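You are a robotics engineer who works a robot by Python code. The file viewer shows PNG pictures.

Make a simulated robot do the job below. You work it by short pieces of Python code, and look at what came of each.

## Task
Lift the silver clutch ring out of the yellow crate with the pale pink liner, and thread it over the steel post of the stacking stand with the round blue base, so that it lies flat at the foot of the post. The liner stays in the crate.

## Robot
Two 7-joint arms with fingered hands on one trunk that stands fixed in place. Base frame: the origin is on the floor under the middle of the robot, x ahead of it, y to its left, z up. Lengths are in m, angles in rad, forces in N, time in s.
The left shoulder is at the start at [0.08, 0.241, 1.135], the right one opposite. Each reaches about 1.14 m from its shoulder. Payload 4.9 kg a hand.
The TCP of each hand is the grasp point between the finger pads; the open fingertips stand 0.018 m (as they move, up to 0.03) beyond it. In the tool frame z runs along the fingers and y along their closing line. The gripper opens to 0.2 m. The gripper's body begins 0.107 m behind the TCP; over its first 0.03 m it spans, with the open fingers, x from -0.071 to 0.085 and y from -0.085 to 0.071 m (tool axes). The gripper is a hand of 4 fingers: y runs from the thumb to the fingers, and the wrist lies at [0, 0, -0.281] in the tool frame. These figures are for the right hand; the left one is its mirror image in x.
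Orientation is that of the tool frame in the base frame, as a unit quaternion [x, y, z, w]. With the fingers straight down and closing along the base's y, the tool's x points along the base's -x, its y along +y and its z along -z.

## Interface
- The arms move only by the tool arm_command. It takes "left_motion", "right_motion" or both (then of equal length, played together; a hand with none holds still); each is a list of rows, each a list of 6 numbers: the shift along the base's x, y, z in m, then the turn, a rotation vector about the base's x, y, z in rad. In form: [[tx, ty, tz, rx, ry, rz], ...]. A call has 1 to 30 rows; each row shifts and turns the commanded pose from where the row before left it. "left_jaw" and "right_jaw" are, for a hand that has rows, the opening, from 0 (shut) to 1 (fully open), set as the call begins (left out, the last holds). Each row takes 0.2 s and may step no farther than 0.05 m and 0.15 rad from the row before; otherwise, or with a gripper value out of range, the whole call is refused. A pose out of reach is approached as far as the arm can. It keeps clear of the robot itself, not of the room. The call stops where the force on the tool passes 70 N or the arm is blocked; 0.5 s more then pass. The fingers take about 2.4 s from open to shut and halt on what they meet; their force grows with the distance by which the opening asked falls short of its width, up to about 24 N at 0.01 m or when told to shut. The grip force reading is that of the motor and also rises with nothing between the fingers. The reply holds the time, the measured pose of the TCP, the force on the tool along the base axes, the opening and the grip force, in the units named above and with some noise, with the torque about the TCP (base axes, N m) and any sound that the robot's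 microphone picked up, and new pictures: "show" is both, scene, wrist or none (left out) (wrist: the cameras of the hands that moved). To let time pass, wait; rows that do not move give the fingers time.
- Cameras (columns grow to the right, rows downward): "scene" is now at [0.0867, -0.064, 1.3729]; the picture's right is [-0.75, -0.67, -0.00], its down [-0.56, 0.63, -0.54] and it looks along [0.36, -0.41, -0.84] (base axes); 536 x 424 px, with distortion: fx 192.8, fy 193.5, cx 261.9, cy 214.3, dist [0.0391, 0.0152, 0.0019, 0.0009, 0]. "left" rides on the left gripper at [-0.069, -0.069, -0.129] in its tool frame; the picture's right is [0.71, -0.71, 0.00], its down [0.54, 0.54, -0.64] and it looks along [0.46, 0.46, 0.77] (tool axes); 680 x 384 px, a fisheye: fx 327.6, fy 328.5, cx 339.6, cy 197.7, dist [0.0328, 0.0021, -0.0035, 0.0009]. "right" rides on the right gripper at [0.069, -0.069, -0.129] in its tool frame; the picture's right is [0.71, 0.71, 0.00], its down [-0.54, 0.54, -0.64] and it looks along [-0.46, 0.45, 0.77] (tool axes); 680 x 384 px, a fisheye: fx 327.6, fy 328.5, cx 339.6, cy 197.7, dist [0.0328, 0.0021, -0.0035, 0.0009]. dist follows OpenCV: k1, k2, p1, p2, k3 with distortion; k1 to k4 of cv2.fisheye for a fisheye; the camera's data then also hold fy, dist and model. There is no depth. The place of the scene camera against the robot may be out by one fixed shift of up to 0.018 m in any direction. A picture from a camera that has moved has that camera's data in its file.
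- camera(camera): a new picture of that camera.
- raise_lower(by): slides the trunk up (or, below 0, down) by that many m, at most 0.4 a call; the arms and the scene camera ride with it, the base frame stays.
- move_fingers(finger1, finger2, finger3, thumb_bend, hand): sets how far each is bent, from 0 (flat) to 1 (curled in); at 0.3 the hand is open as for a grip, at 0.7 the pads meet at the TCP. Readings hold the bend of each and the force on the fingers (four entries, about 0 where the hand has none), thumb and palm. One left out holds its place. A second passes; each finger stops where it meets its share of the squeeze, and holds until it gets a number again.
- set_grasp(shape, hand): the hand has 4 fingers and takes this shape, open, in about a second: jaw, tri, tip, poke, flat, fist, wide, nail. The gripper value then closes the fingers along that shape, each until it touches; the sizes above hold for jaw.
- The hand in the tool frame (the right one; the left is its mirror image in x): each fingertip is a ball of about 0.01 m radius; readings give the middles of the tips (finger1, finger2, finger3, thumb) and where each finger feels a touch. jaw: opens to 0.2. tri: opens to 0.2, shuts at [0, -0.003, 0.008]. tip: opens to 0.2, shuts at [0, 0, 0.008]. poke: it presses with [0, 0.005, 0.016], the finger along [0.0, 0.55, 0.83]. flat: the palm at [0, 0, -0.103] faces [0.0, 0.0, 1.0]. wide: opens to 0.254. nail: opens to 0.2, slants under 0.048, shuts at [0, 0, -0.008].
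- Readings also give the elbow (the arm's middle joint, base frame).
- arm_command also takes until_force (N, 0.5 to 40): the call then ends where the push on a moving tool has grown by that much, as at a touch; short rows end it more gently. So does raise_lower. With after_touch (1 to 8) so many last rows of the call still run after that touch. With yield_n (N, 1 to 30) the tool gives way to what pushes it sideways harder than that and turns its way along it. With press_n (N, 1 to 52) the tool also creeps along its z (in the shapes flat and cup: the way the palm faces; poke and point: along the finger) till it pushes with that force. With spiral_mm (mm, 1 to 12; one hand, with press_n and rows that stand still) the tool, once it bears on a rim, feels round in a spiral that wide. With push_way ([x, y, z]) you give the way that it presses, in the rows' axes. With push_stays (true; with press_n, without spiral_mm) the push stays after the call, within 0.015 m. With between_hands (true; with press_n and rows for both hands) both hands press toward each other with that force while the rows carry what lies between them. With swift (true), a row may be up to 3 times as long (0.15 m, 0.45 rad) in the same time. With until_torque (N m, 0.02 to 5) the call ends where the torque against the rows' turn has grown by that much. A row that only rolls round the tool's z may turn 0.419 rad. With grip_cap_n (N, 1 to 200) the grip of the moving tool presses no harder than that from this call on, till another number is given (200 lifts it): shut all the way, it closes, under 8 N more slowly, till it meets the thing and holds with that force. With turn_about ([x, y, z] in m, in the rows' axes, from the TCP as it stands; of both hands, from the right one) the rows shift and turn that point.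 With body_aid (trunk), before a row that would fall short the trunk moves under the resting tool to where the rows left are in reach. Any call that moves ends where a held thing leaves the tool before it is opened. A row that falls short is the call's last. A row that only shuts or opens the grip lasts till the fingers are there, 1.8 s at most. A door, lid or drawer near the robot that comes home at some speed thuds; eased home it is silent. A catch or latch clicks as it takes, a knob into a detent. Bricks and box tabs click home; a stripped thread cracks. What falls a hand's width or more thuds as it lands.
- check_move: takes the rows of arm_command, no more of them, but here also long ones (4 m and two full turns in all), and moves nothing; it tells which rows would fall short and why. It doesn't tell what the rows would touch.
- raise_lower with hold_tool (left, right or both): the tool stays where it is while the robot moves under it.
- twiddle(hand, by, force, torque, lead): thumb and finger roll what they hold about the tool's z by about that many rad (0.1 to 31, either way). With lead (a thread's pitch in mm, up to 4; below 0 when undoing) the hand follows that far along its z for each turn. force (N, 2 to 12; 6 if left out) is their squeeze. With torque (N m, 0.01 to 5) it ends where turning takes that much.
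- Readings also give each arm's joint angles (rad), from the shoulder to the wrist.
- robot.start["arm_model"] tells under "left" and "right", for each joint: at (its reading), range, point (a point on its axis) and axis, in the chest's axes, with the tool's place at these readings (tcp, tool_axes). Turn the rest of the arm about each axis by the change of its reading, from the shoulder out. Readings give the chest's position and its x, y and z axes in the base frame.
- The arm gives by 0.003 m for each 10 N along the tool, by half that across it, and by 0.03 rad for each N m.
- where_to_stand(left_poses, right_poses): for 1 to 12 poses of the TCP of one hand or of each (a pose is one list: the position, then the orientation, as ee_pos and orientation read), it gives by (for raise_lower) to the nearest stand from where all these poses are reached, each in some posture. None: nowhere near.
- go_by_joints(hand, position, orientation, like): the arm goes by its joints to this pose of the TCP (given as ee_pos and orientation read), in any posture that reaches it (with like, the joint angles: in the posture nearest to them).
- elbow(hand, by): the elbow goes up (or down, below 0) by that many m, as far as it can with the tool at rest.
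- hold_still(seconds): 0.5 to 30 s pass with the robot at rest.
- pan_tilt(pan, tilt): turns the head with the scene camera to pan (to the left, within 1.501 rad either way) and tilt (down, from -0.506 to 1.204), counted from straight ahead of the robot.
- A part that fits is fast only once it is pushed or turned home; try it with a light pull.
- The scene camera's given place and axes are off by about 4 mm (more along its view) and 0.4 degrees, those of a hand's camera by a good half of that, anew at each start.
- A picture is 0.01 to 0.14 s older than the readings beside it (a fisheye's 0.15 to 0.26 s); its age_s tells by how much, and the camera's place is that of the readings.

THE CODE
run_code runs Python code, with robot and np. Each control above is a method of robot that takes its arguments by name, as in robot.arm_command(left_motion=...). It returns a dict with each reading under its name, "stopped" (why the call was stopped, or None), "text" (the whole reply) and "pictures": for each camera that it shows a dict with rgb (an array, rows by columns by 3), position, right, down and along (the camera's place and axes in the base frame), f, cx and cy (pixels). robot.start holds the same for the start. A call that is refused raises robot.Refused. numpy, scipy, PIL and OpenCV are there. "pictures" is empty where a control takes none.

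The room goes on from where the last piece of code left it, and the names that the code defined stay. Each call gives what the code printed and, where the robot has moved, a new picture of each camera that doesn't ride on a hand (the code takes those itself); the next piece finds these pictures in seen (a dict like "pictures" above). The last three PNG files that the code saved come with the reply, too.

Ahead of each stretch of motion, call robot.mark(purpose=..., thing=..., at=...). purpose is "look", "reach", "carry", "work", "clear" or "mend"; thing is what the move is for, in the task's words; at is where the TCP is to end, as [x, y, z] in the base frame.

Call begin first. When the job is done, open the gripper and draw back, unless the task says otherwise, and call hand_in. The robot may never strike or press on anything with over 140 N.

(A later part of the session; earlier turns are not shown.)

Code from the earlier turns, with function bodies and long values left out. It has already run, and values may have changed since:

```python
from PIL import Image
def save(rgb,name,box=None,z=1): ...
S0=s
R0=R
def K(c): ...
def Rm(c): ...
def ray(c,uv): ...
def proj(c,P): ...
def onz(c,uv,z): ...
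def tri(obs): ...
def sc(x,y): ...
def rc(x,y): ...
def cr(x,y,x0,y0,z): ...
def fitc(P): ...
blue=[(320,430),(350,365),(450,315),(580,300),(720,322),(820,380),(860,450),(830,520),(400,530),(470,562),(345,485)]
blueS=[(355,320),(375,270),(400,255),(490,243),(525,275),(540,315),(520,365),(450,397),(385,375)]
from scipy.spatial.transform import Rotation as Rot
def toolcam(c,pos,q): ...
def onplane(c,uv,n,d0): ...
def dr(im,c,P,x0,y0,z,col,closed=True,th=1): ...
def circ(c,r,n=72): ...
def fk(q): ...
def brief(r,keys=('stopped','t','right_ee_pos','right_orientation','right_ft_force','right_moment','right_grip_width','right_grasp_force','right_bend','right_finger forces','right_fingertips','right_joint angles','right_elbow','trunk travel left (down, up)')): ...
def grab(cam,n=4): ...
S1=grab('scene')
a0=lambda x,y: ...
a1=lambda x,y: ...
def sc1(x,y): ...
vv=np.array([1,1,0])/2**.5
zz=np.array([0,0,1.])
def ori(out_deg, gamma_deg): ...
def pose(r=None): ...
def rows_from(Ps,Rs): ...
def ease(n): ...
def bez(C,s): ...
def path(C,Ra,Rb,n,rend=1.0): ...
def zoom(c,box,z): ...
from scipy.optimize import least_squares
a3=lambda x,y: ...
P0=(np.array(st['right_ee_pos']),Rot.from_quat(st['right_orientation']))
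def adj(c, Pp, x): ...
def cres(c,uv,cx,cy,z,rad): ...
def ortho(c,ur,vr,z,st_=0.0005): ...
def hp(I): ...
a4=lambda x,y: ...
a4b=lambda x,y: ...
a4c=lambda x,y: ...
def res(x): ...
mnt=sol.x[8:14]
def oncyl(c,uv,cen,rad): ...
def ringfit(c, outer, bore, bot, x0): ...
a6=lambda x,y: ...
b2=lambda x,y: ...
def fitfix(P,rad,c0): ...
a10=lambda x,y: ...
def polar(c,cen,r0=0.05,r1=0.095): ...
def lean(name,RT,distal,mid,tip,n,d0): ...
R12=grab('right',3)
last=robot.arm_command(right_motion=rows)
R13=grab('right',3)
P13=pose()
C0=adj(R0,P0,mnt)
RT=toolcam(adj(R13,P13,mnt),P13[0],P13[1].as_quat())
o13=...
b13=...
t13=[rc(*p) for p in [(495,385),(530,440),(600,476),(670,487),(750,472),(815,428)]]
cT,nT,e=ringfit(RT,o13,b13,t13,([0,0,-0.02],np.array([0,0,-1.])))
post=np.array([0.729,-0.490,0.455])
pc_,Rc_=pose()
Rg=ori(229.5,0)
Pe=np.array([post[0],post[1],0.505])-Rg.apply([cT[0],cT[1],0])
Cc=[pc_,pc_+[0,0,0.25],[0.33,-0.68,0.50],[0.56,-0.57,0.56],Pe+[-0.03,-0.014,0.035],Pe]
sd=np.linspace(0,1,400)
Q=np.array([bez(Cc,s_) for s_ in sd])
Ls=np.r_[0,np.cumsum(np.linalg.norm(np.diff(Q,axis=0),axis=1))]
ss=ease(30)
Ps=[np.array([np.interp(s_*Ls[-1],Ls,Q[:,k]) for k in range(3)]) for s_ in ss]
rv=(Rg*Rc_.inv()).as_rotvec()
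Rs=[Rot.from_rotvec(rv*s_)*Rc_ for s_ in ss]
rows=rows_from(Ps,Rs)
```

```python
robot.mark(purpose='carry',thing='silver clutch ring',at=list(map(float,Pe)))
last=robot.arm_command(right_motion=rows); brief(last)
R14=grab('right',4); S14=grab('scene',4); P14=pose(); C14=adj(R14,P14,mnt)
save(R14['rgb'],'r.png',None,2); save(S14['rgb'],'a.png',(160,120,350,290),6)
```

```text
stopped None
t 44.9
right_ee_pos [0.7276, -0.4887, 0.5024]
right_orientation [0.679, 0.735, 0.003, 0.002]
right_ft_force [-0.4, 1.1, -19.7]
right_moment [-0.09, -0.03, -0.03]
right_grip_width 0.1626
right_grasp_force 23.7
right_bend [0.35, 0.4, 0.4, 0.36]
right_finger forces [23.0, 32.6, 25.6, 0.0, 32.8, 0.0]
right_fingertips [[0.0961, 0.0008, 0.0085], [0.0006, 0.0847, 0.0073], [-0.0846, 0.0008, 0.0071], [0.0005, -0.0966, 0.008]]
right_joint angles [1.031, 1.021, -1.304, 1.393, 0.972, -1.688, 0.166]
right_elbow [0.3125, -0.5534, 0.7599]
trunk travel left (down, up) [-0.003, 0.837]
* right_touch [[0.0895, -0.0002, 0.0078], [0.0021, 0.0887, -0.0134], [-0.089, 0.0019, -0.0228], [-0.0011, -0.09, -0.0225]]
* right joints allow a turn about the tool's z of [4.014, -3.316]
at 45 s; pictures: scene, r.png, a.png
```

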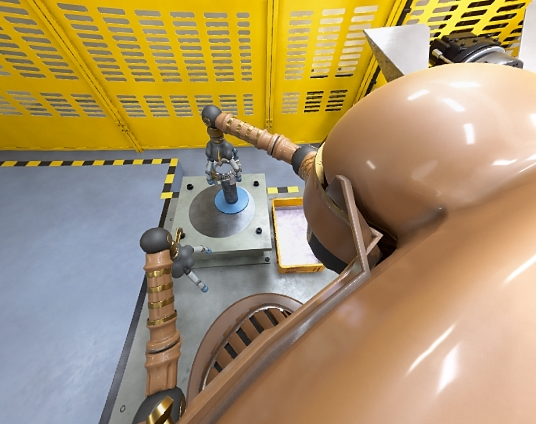

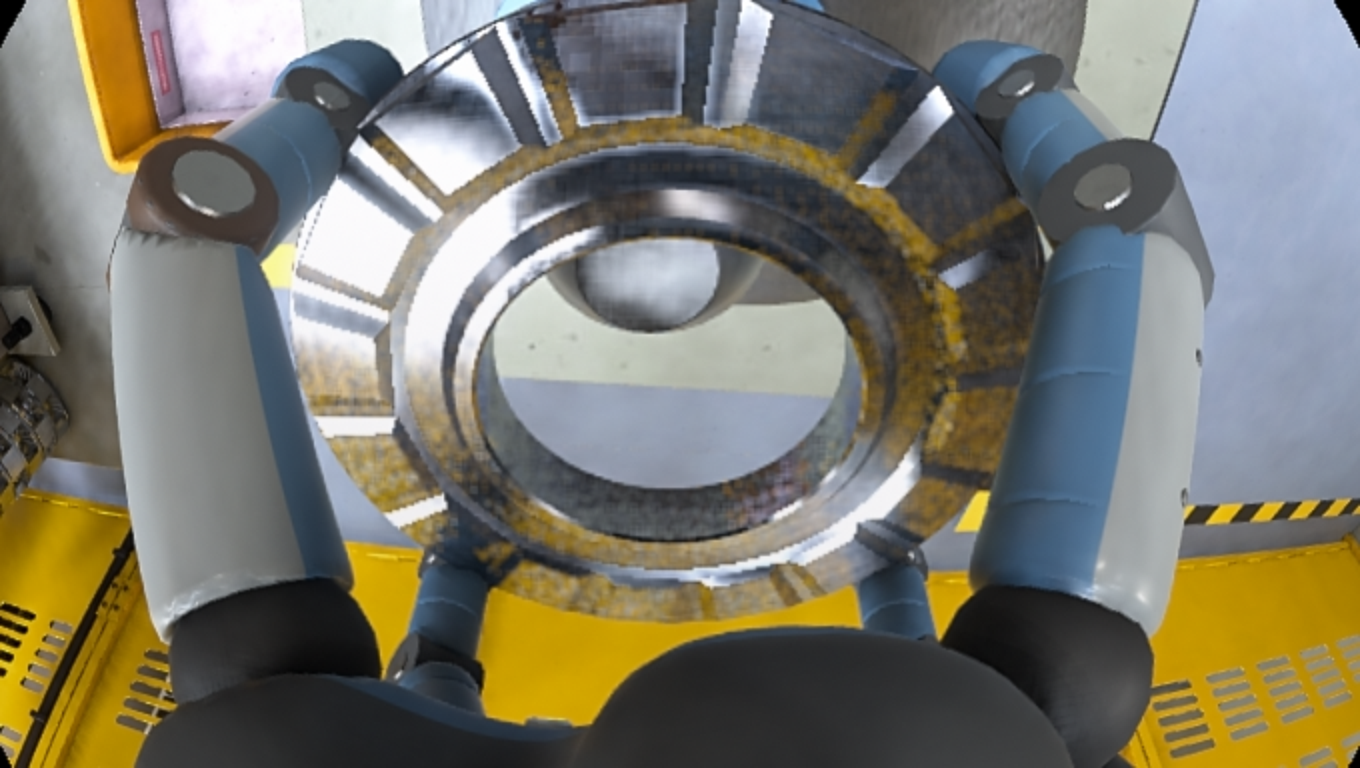

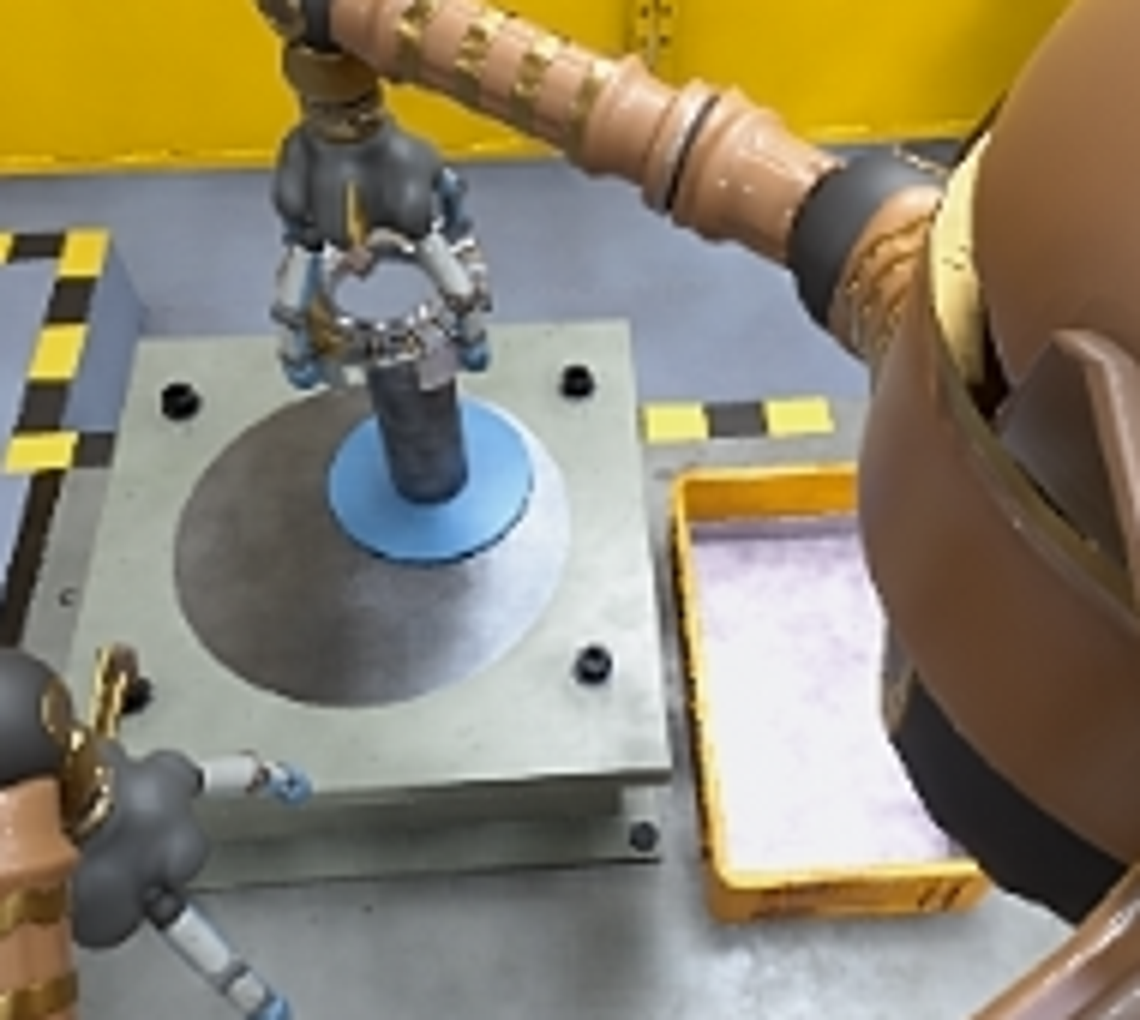

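```python
Image.fromarray(zoom(R14,(230,100,440,280),6)).save('a.png')
tp=[rc(*p) for p in [(577,270),(585,297),(610,320),(647,330),(685,321),(710,298),(720,270),(715,247),(582,255)]]
for z in (0.44,0.445,0.45,0.455,0.46,0.465):
    f=fitc(onz(C14,tp,z)); print(z,f, 'scene',onz(S0,[cr(412,222,205,180,16)],z)[0,:2],onz(S1,[sc1(402,216)],z)[0,:2])
print('base edges',onz(C14,[rc(499,14),rc(507,1),rc(823,10),rc(819,1)],0.25))
rcen=P14[0]+P14[1].apply(cT); print('ring centre',rcen,P14[1].apply(nT))
# scene camera offset from the fingertips and hand
print(proj(S14,P14[0]+P14[1].apply(last['right_fingertips'])),[cr(302,372,160,120,6),cr(475,355,160,120,6)])
```

```text
0.44 (array([ 0.7307, -0.5009]), np.float64(0.023906949740575296), np.float64(0.0003791224070477439)) scene [ 0.7368 -0.4991] [ 0.7397 -0.502 ]
0.445 (array([ 0.7287, -0.4989]), np.float64(0.023293530488459006), np.float64(0.0003693946506456255)) scene [ 0.7333 -0.4967] [ 0.7355 -0.4992]
0.45 (array([ 0.7268, -0.4969]), np.float64(0.0226801112363396), np.float64(0.00035966689424359125)) scene [ 0.7298 -0.4944] [ 0.7313 -0.4964]
0.455 (array([ 0.7248, -0.495 ]), np.float64(0.022066691984218702), np.float64(0.00034993913784147485)) scene [ 0.7263 -0.4921] [ 0.7272 -0.4936]
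0.46 (array([ 0.7228, -0.493 ]), np.float64(0.021453272732120127), np.float64(0.0003402113814394286)) scene [ 0.7228 -0.4897] [ 0.723  -0.4908]
0.465 (array([ 0.7208, -0.491 ]), np.float64(0.020839853479989234), np.float64(0.0003304836250373769)) scene [ 0.7193 -0.4874] [ 0.7188 -0.488 ]
base edges [[ 0.6227 -0.5252  0.25  ]
 [ 0.6208 -0.5166  0.25  ]
 [ 0.7407 -0.387   0.25  ]
 [ 0.7351 -0.3857  0.25  ]]
ring centre [ 0.7287 -0.4904  0.5218] [-0.0104 -0.0124  0.9999]
[[211.4833 181.4047]
 [212.9896 163.4138]
 [235.3119 161.3533]
 [238.6721 178.9606]] [(209.91666666666666, 181.58333333333334), (238.75, 178.75)]
at 45 s; pictures: a.png
```

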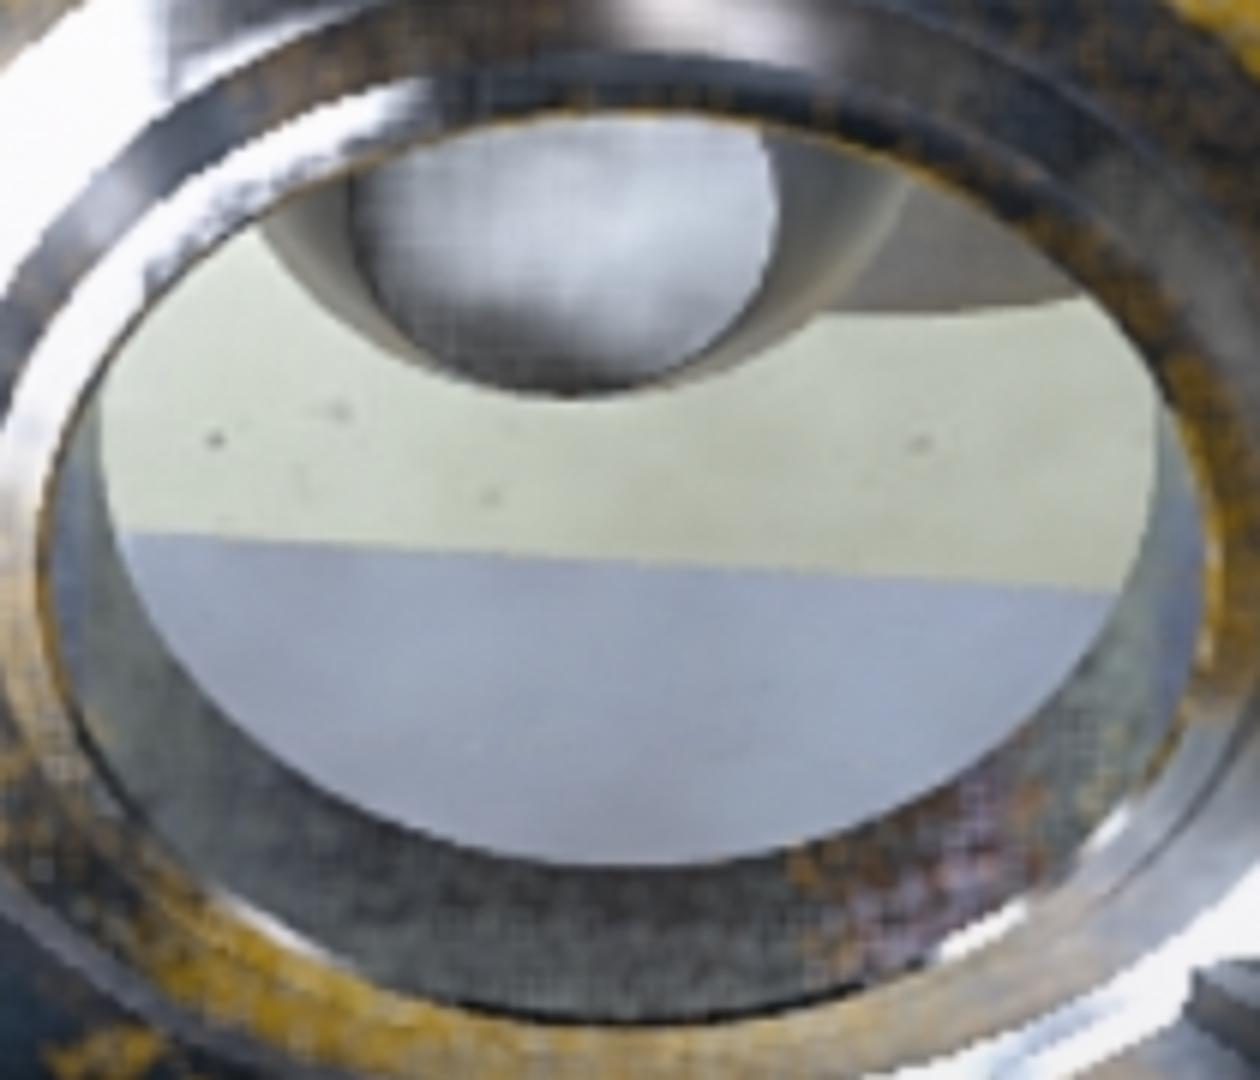

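```python
post=np.array([0.7248,-0.4948,0.455])
sh=np.r_[(post-rcen)[:2],0]
tilt=np.cross(P14[1].apply(nT),zz)*0.5
robot.mark(purpose='carry',thing='silver clutch ring',at=[float(post[0]),float(post[1]),0.353])
fr=[0.3,0.4,0.3]+[0]*25; dz=[0.005,0.009]+[0.0116]*10+[0.004]+[0.002]*15
rows=[list(map(float,np.r_[sh*f+[0,0,-d],tilt*f])) for f,d in zip(fr,dz)]
print(len(rows),0.5024-sum(dz))
last=robot.arm_command(right_motion=rows,until_force=4); brief(last)
R15=grab('right',3); S15=grab('scene',4); P15=pose(); C15=adj(R15,P15,mnt)
save(R15['rgb'],'r.png',None,2); save(S15['rgb'],'a.png',(190,140,280,230),12)
```

```text
28 0.3384
stopped stopped in row 22 (right hand): the force on the tool changed by as much as was asked; the commanded pose now lies on the row's line, as far along as the tool got
t 52.7
right_ee_pos [0.7234, -0.4922, 0.3581]
right_orientation [0.678, 0.735, -0.002, 0.0]
right_ft_force [-0.1, 0.5, -17.0]
right_moment [-0.04, -0.07, 0.02]
right_grip_width 0.1626
right_grasp_force 23.5
right_bend [0.35, 0.4, 0.4, 0.36]
right_finger forces [23.1, 32.6, 25.7, 0.1, 32.5, 2.1]
right_fingertips [[0.0961, 0.0008, 0.0085], [0.0006, 0.0847, 0.0073], [-0.0846, 0.0008, 0.0071], [0.0005, -0.0966, 0.008]]
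right_joint angles [0.979, 0.902, -1.368, 1.148, 0.878, -1.457, 0.058]
right_elbow [0.3117, -0.5132, 0.7141]
trunk travel left (down, up) [-0.004, 0.836]
* right_touch [[0.0895, 0.0003, 0.0077], [0.0013, 0.0892, -0.0141], [-0.0884, 0.002, -0.0222], [-0.0009, -0.0909, -0.0223]]
* right joints allow a turn about the tool's z of [3.316, -3.142]
* stopped in row 22 (right hand) the force on the tool changed by as much as was asked; the commanded pose now lies on the row's line, as far along as the tool got
at 53 s; pictures: scene, r.png, a.png
```

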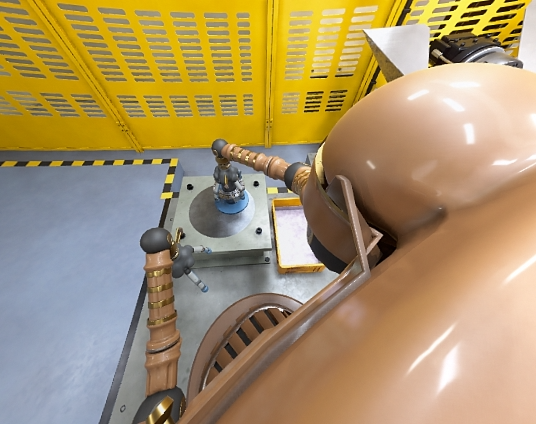

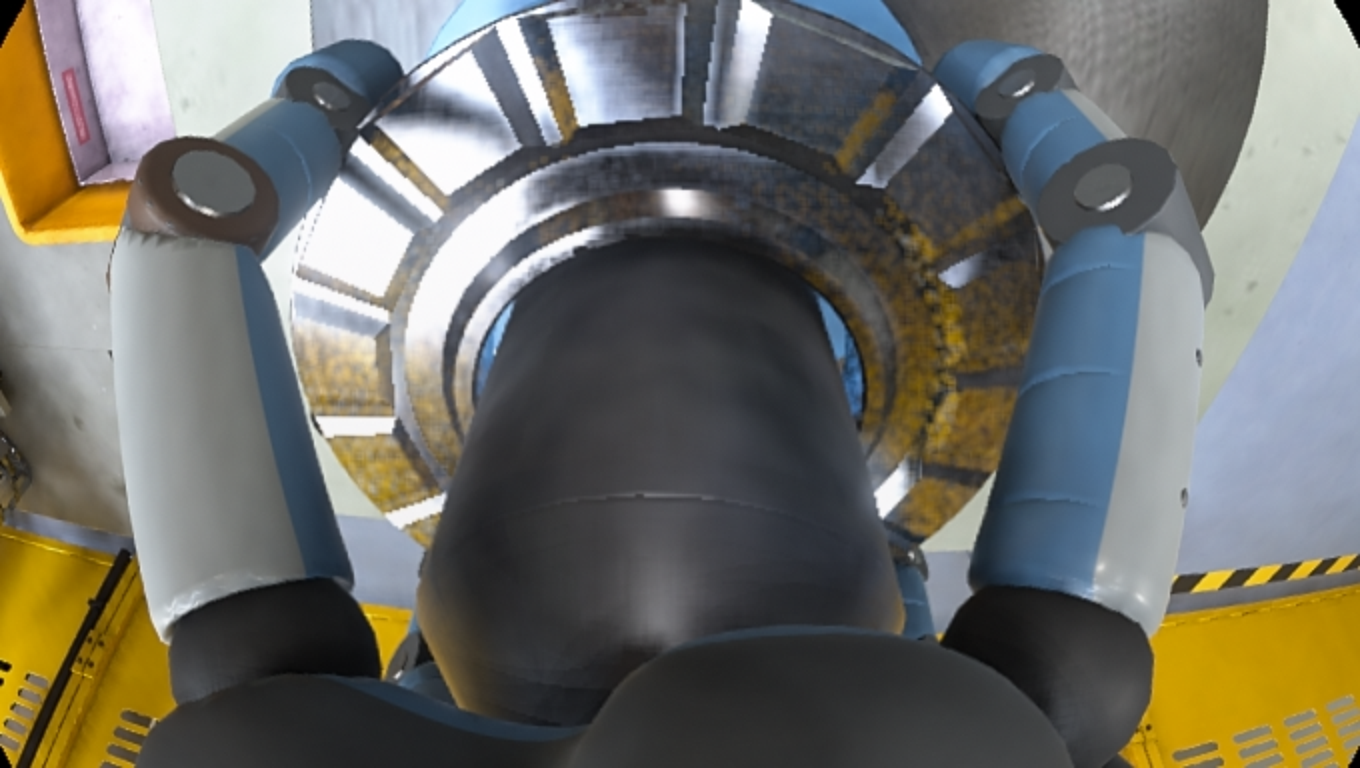

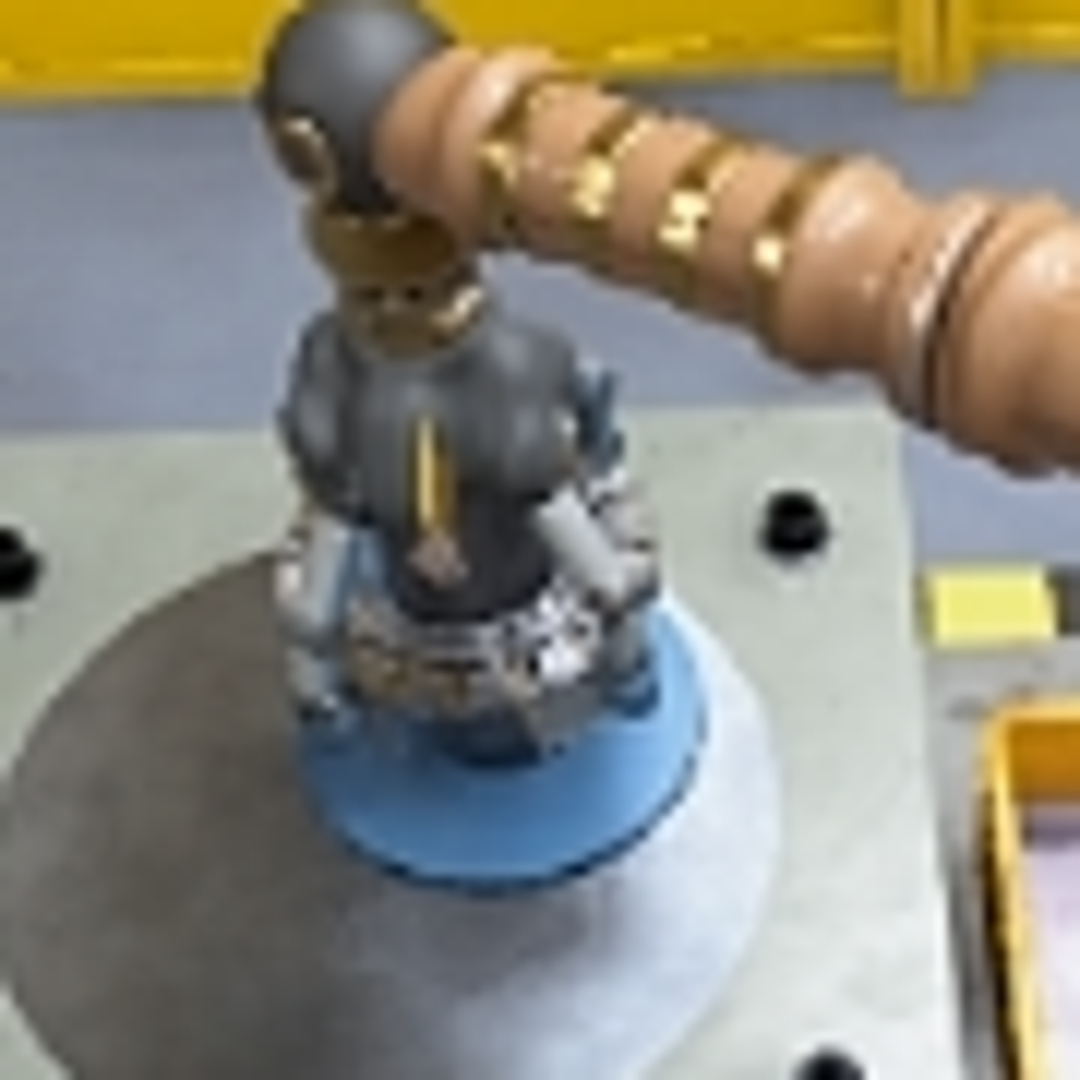

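```python
robot.mark(purpose='carry',thing='silver clutch ring',at=list(map(float,P15[0])))
for w in (0.158,0.162,0.1655,0.169,0.1725,0.176,0.18):
    last=robot.arm_command(right_motion=[[0,0,0,0,0,0]]*2,right_jaw=w/0.2)
    print(w,last['t'],last['stopped'],'z',last['right_ee_pos'][2],'F',last['right_ft_force'],'w',last['right_grip_width'],last['right_grasp_force'],last['right_finger forces'],[None if t is None else t[2] for t in last.get('right_touch',[])],{k:v for k,v in last.items() if 'sound' in k or 'hear' in k})
    if last['right_ft_force'][2]>-6 or last['stopped']: break
print(last['text'])
R16=grab('right',3); S16=grab('scene',4); P16=pose(); C16=adj(R16,P16,mnt)
save(R16['rgb'],'r.png',None,2); save(S16['rgb'],'a.png',(190,140,280,230),12)
```

```text
0.158 53.6 None z 0.3581 F [0.3, -0.2, -17.4] w 0.165 15.2 [15.0, 21.9, 16.3, 0.1, 21.3, 1.9] [0.0084, -0.014, -0.023, -0.021] {}
0.162 54.5 None z 0.3581 F [-0.8, 0.3, -17.6] w 0.1668 12.6 [11.3, 17.0, 12.5, 0.0, 17.3, 2.0] [0.0081, -0.0128, -0.0232, -0.0203] {}
0.1655 55.7 stopped in row 2 (right hand): the held thing left the tool; the commanded pose is now the measured one z 0.3637 F [0.5, 0.5, 0.6] w 0.1644 0.0 [0.1, 0.1, 0.0, 0.0, 0.0, 0.0] [] {}
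t: 55.7
left_ee_pos: [0.4944, -0.0461, 0.4073]
left_orientation: [0.0, 1.0, 0.001, -0.001]
left_ft_force: [-0.1, 0.7, 0.0]
left_mean force: [0.03, -0.13, 0.2]
left_moment: [0.01, 0.0, 0.0]
left_grip_width: 0.2001
left_grasp_force: 0.1
left_shape: jaw
left_bend: [0.3, 0.3, 0.3, 0.3]
left_finger forces: [0.1, 0.0, 0.0, 0.0, 0.1, 0.0]
left_fingertips: [[-0.1107, -0.0004, 0.0075], [0.0002, 0.1103, 0.0089], [0.1085, -0.0004, 0.0082], [-0.0001, -0.1098, 0.0083]]
left_joint angles: [-0.271, 0.168, -0.375, 1.857, 0.066, -2.011, 2.241]
left_elbow: [0.1859, 0.1933, 0.5499]
right_ee_pos: [0.7259, -0.494, 0.3637]
right_orientation: [0.678, 0.735, -0.002, -0.002]
right_ft_force: [0.5, 0.5, 0.6]
right_mean force: [1.61, -1.08, -13.98]
right_moment: [0.01, 0.0, 0.03]
right_grip_width: 0.1644
right_grasp_force: 0.0
right_shape: jaw
right_bend: [0.37, 0.37, 0.37, 0.37]
right_finger forces: [0.1, 0.1, 0.0, 0.0, 0.0, 0.0]
right_fingertips: [[0.0923, -0.0002, 0.0093], [0.0004, 0.0916, 0.008], [-0.0917, -0.0002, 0.0086], [0.0001, -0.092, 0.0088]]
right_joint angles: [0.967, 0.911, -1.354, 1.129, 0.89, -1.463, 0.047]
right_elbow: [0.314, -0.5151, 0.7196]
right joints allow a turn about the tool's z of: [3.316, -3.142]
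trunk travel left (down, up): [-0.004, 0.836]
chest position: [0.0032, -0.0012, 0.9858]
chest axes: [[1.0, 0.0, -0.0039], [0.0001, 1.0, 0.0021], [0.0039, -0.0021, 1.0]]
head pan, tilt: [-0.843, 0.993]
stopped in row 2 (right hand): the held thing left the tool; the commanded pose is now the measured one
at 56 s; pictures: scene, r.png, a.png
```

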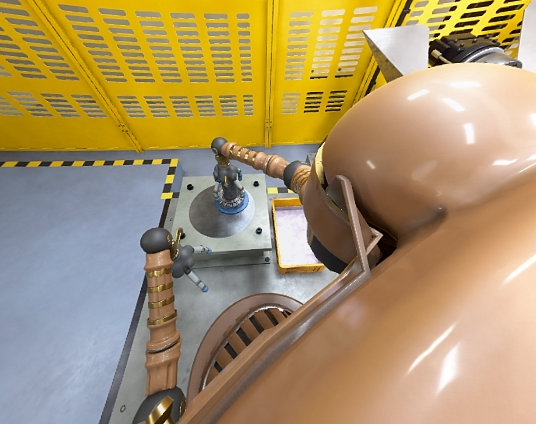

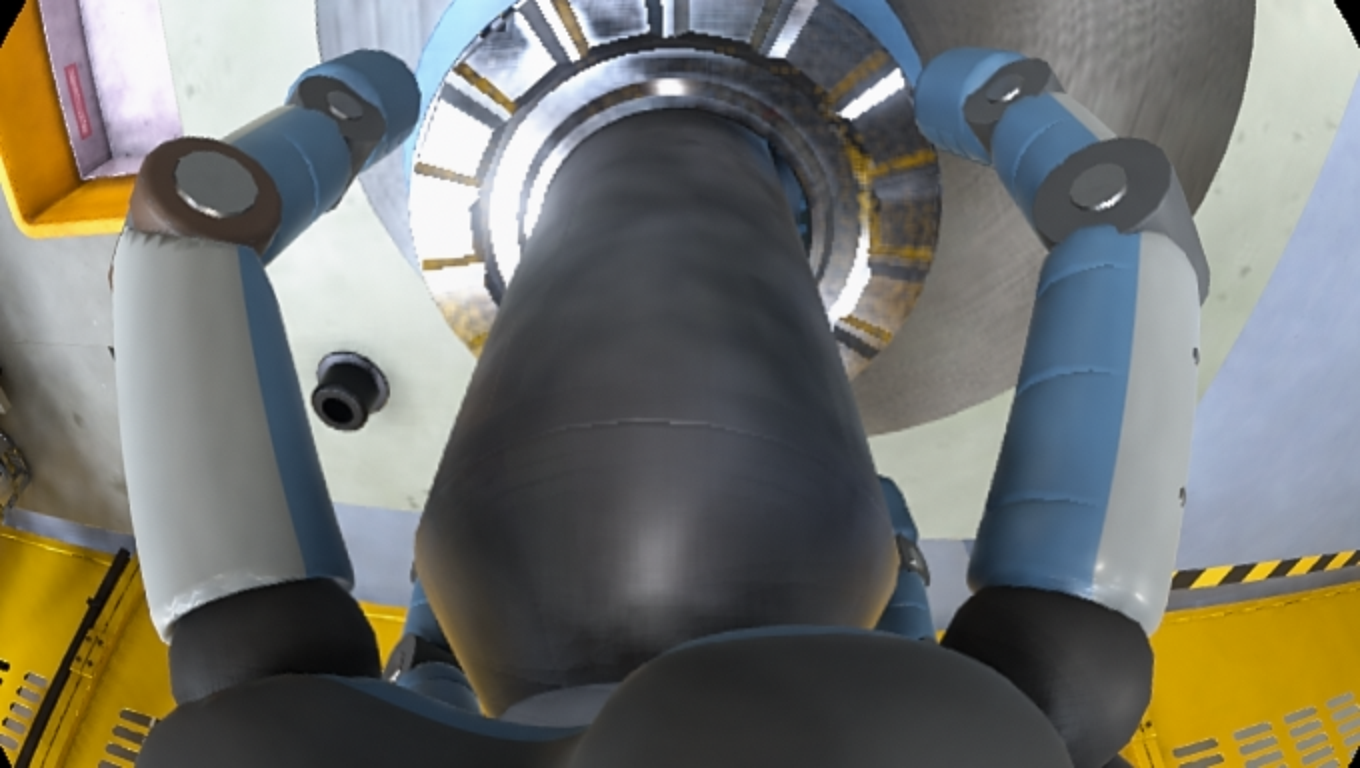

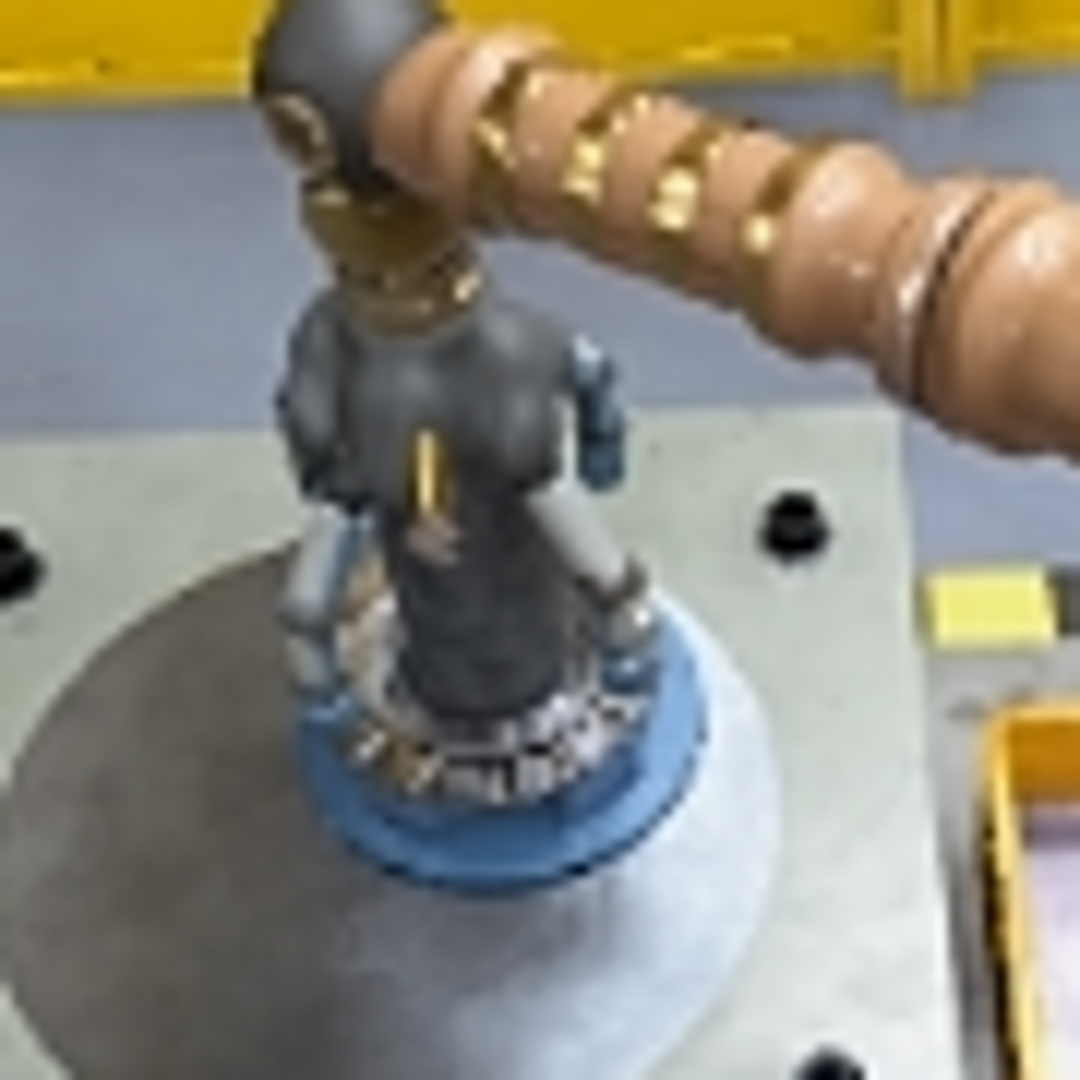

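```python
o16=[rc(*p) for p in [(510,8),(460,58),(425,120),(410,200),(420,275),(445,325),(472,357),(845,10),(890,55),(922,110),(941,190),(933,265),(900,330),(855,376)]]
print('ring fit',ringfit(C16,o16,[rc(*p) for p in [(560,152),(620,117),(680,108),(740,122),(785,160),(807,215)]],[],([0.725,-0.494,0.29],zz)))
pc_,Rc_=pose()
Pe=np.array([0.64,-0.585,0.56])
Cc=[pc_,pc_+[0,0,0.17],pc_+[0,0,0.20],Pe]
rows,Ps,Rs=path(Cc,Rc_,Rc_,12)
for P in Ps: print(P,np.hypot(*(P-post)[:2]).round(3))
chk=robot.check_move(right_motion=rows)['text']; print(chk)
if chk.startswith('every row'):
    robot.mark(purpose='clear',thing='silver clutch ring',at=list(map(float,Pe)))
    last=robot.arm_command(right_motion=rows,right_jaw=1.0); brief(last)
R17=grab('right',3); S17=grab('scene',5); P17=pose(); C17=adj(R17,P17,mnt)
save(R17['rgb'],'r.png',None,2); save(S17['rgb'],'a.png',(160,140,350,300),6)
```

```text
ring fit (array([ 0.7254, -0.4916,  0.3012]), array([-0.0178,  0.0079,  0.9998]), np.float64(1.0325271485415304))
max step 0.032991099690891666 0.0
[ 0.7259 -0.494   0.3637] 0.001
[ 0.7259 -0.494   0.3813] 0.001
[ 0.7258 -0.4941  0.4094] 0.001
[ 0.7254 -0.4945  0.4424] 0.001
[ 0.7241 -0.496   0.4752] 0.001
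[ 0.7209 -0.4992  0.5042] 0.006
[ 0.7152 -0.5054  0.527 ] 0.014
[ 0.706  -0.515   0.5431] 0.028
[ 0.6935 -0.5283  0.553 ] 0.046
[ 0.6785 -0.5442  0.5581] 0.068
[ 0.6627 -0.561   0.56  ] 0.091
[ 0.6488 -0.5756  0.5603] 0.111
[ 0.64  -0.585  0.56 ] 0.124
every row is in reach
right fingertips at the last pose, as now bent (base frame): [[0.633, -0.493, 0.55], [0.732, -0.578, 0.55], [0.648, -0.677, 0.55], [0.549, -0.592, 0.551]]
stopped None
t 58.9
right_ee_pos [0.6405, -0.5852, 0.5587]
right_orientation [0.678, 0.735, -0.002, -0.002]
right_ft_force [-0.8, 0.2, 0.4]
right_moment [0.0, 0.0, 0.0]
right_grip_width 0.1987
right_grasp_force 0.1
right_bend [0.3, 0.3, 0.3, 0.3]
right_finger forces [0.0, 0.1, 0.1, 0.1, 0.0, 0.0]
right_fingertips [[0.11, 0.0005, 0.0083], [-0.0004, 0.1098, 0.0085], [-0.1083, -0.0004, 0.0081], [0.0002, -0.1104, 0.008]]
right_joint angles [1.278, 1.035, -1.285, 1.559, 1.012, -1.812, 0.052]
right_elbow [0.2286, -0.6048, 0.7655]
trunk travel left (down, up) [-0.004, 0.836]
* right joints allow a turn about the tool's z of [3.142, -3.142]
at 59 s; pictures: scene, r.png, a.png
```

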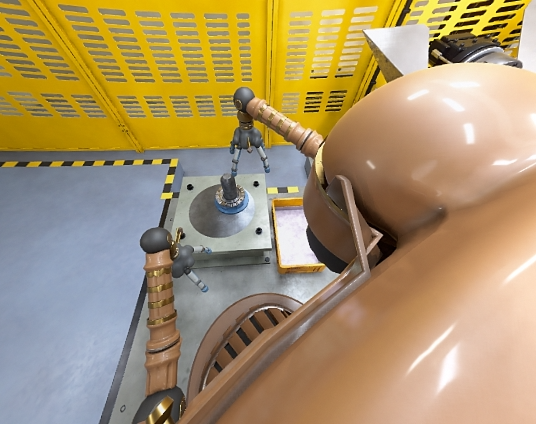

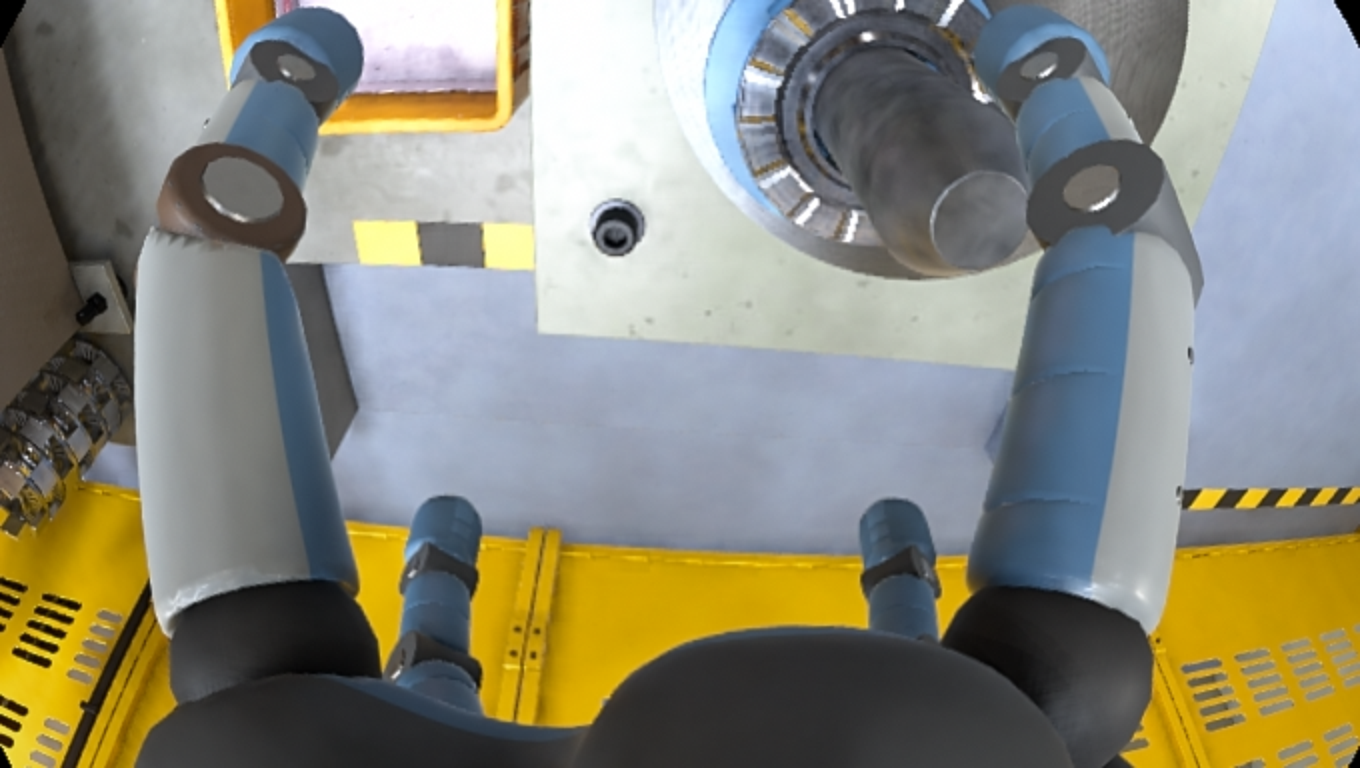

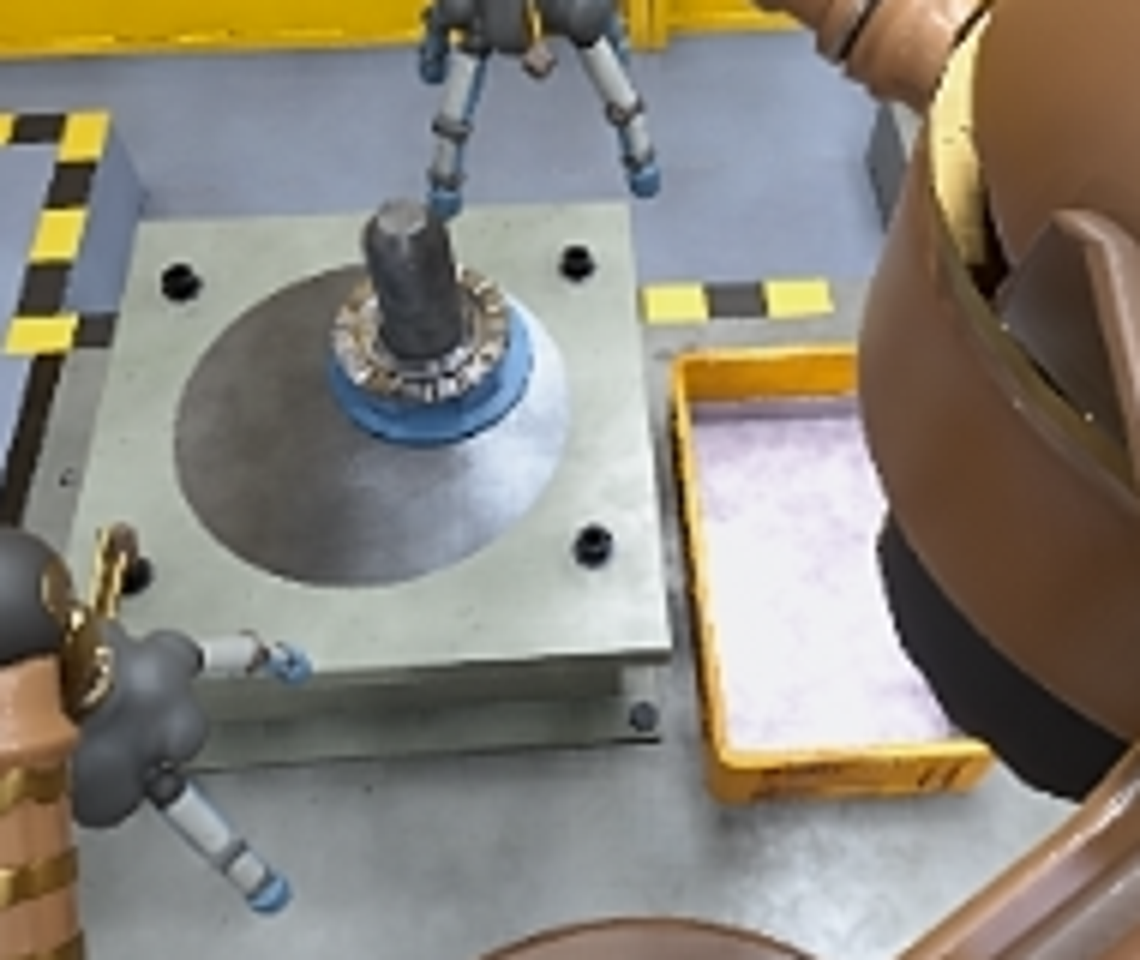

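```python
e17=[rc(*p) for p in [(728,8),(713,45),(706,90),(712,135),(728,170),(750,196)]]
e16=[rc(*p) for p in [(452,3),(428,45),(420,62),(890,4),(908,35),(920,62)]]
e15=[rc(*p) for p in [(462,3),(440,35),(431,55),(884,3),(905,33),(920,62)]]
def rb_(x): return np.r_[cres(C17,e17,*x),cres(C16,e16,*x),cres(C15,e15,*x),cres(C0,[cr(*p,220,230,6) for p in blue],*x)]
s_=least_squares(rb_,[0.725,-0.492,0.255,0.106],x_scale=0.001); print('base centre, top, radius',s_.x,np.sqrt(np.mean(s_.fun**2)))
o17=[rc(*p) for p in [(785,8),(755,50),(738,105),(743,160),(775,210),(820,238),(865,247)]]
def rr_(x): return np.r_[cres(C17,o17,*x),cres(C16,o16,*x)]
s2=least_squares(rr_,[0.725,-0.492,0.3,0.089],x_scale=0.001); print('ring centre, top, radius',s2.x,'top over base',s2.x[2]-s_.x[2],'(in the crate: 0.041)')
d=np.abs(S17['rgb']-S1['rgb']).mean(2); save(np.clip(np.dstack([d]*3)*4,0,255),'b.png',(160,140,350,300),5)
```

```text
base centre, top, radius [ 0.7228 -0.491   0.2523  0.1054] 0.9400953106826082
ring centre, top, radius [ 0.727  -0.4923  0.3005  0.0896] top over base 0.04825138193041861 (in the crate: 0.041)
at 59 s; pictures: b.png
```

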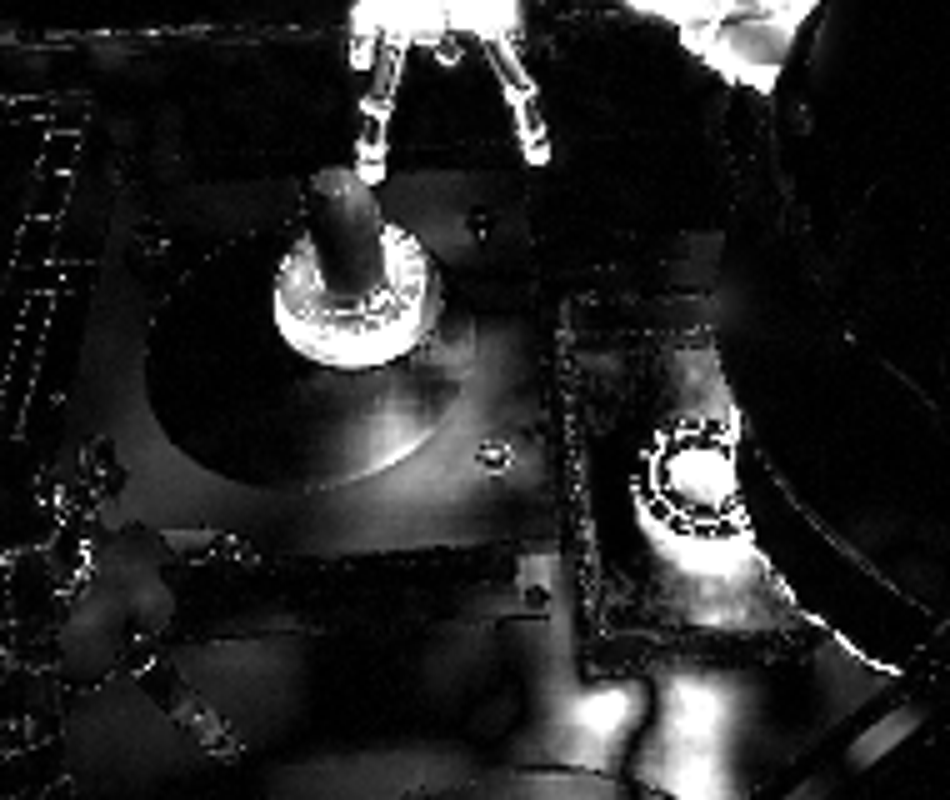

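```python
im=zoom(R17,(335,0,465,135),9); Image.fromarray(im).save('a.png')
im=zoom(S17,(205,165,260,220),18); Image.fromarray(im).save('c.png')
cen=np.array([0.7262,-0.492])
dr(im,S17,circ([*cen,0.3005],0.089),205,165,18,(255,0,0)); dr(im,S17,circ([*cen,0.255],0.089),205,165,18,(0,255,0))
Image.fromarray(im).save('b.png')
print('bolt top / plate heights', tri([(C17,rc(617,230)),(adj(R16,P16,mnt),rc(340,405))]), tri([(C17,rc(617,222)),(C16,rc(353,382))]))
```

```text
bolt top / plate heights (array([ 0.6924, -0.6822,  0.2669]), [array([0.1, 0.2]), array([-0.1, -0.2])]) (array([ 0.6933, -0.6856,  0.2455]), [array([-0.1, -0.1]), array([0.1, 0.2])])
at 59 s; pictures: a.png, c.png, b.png
```

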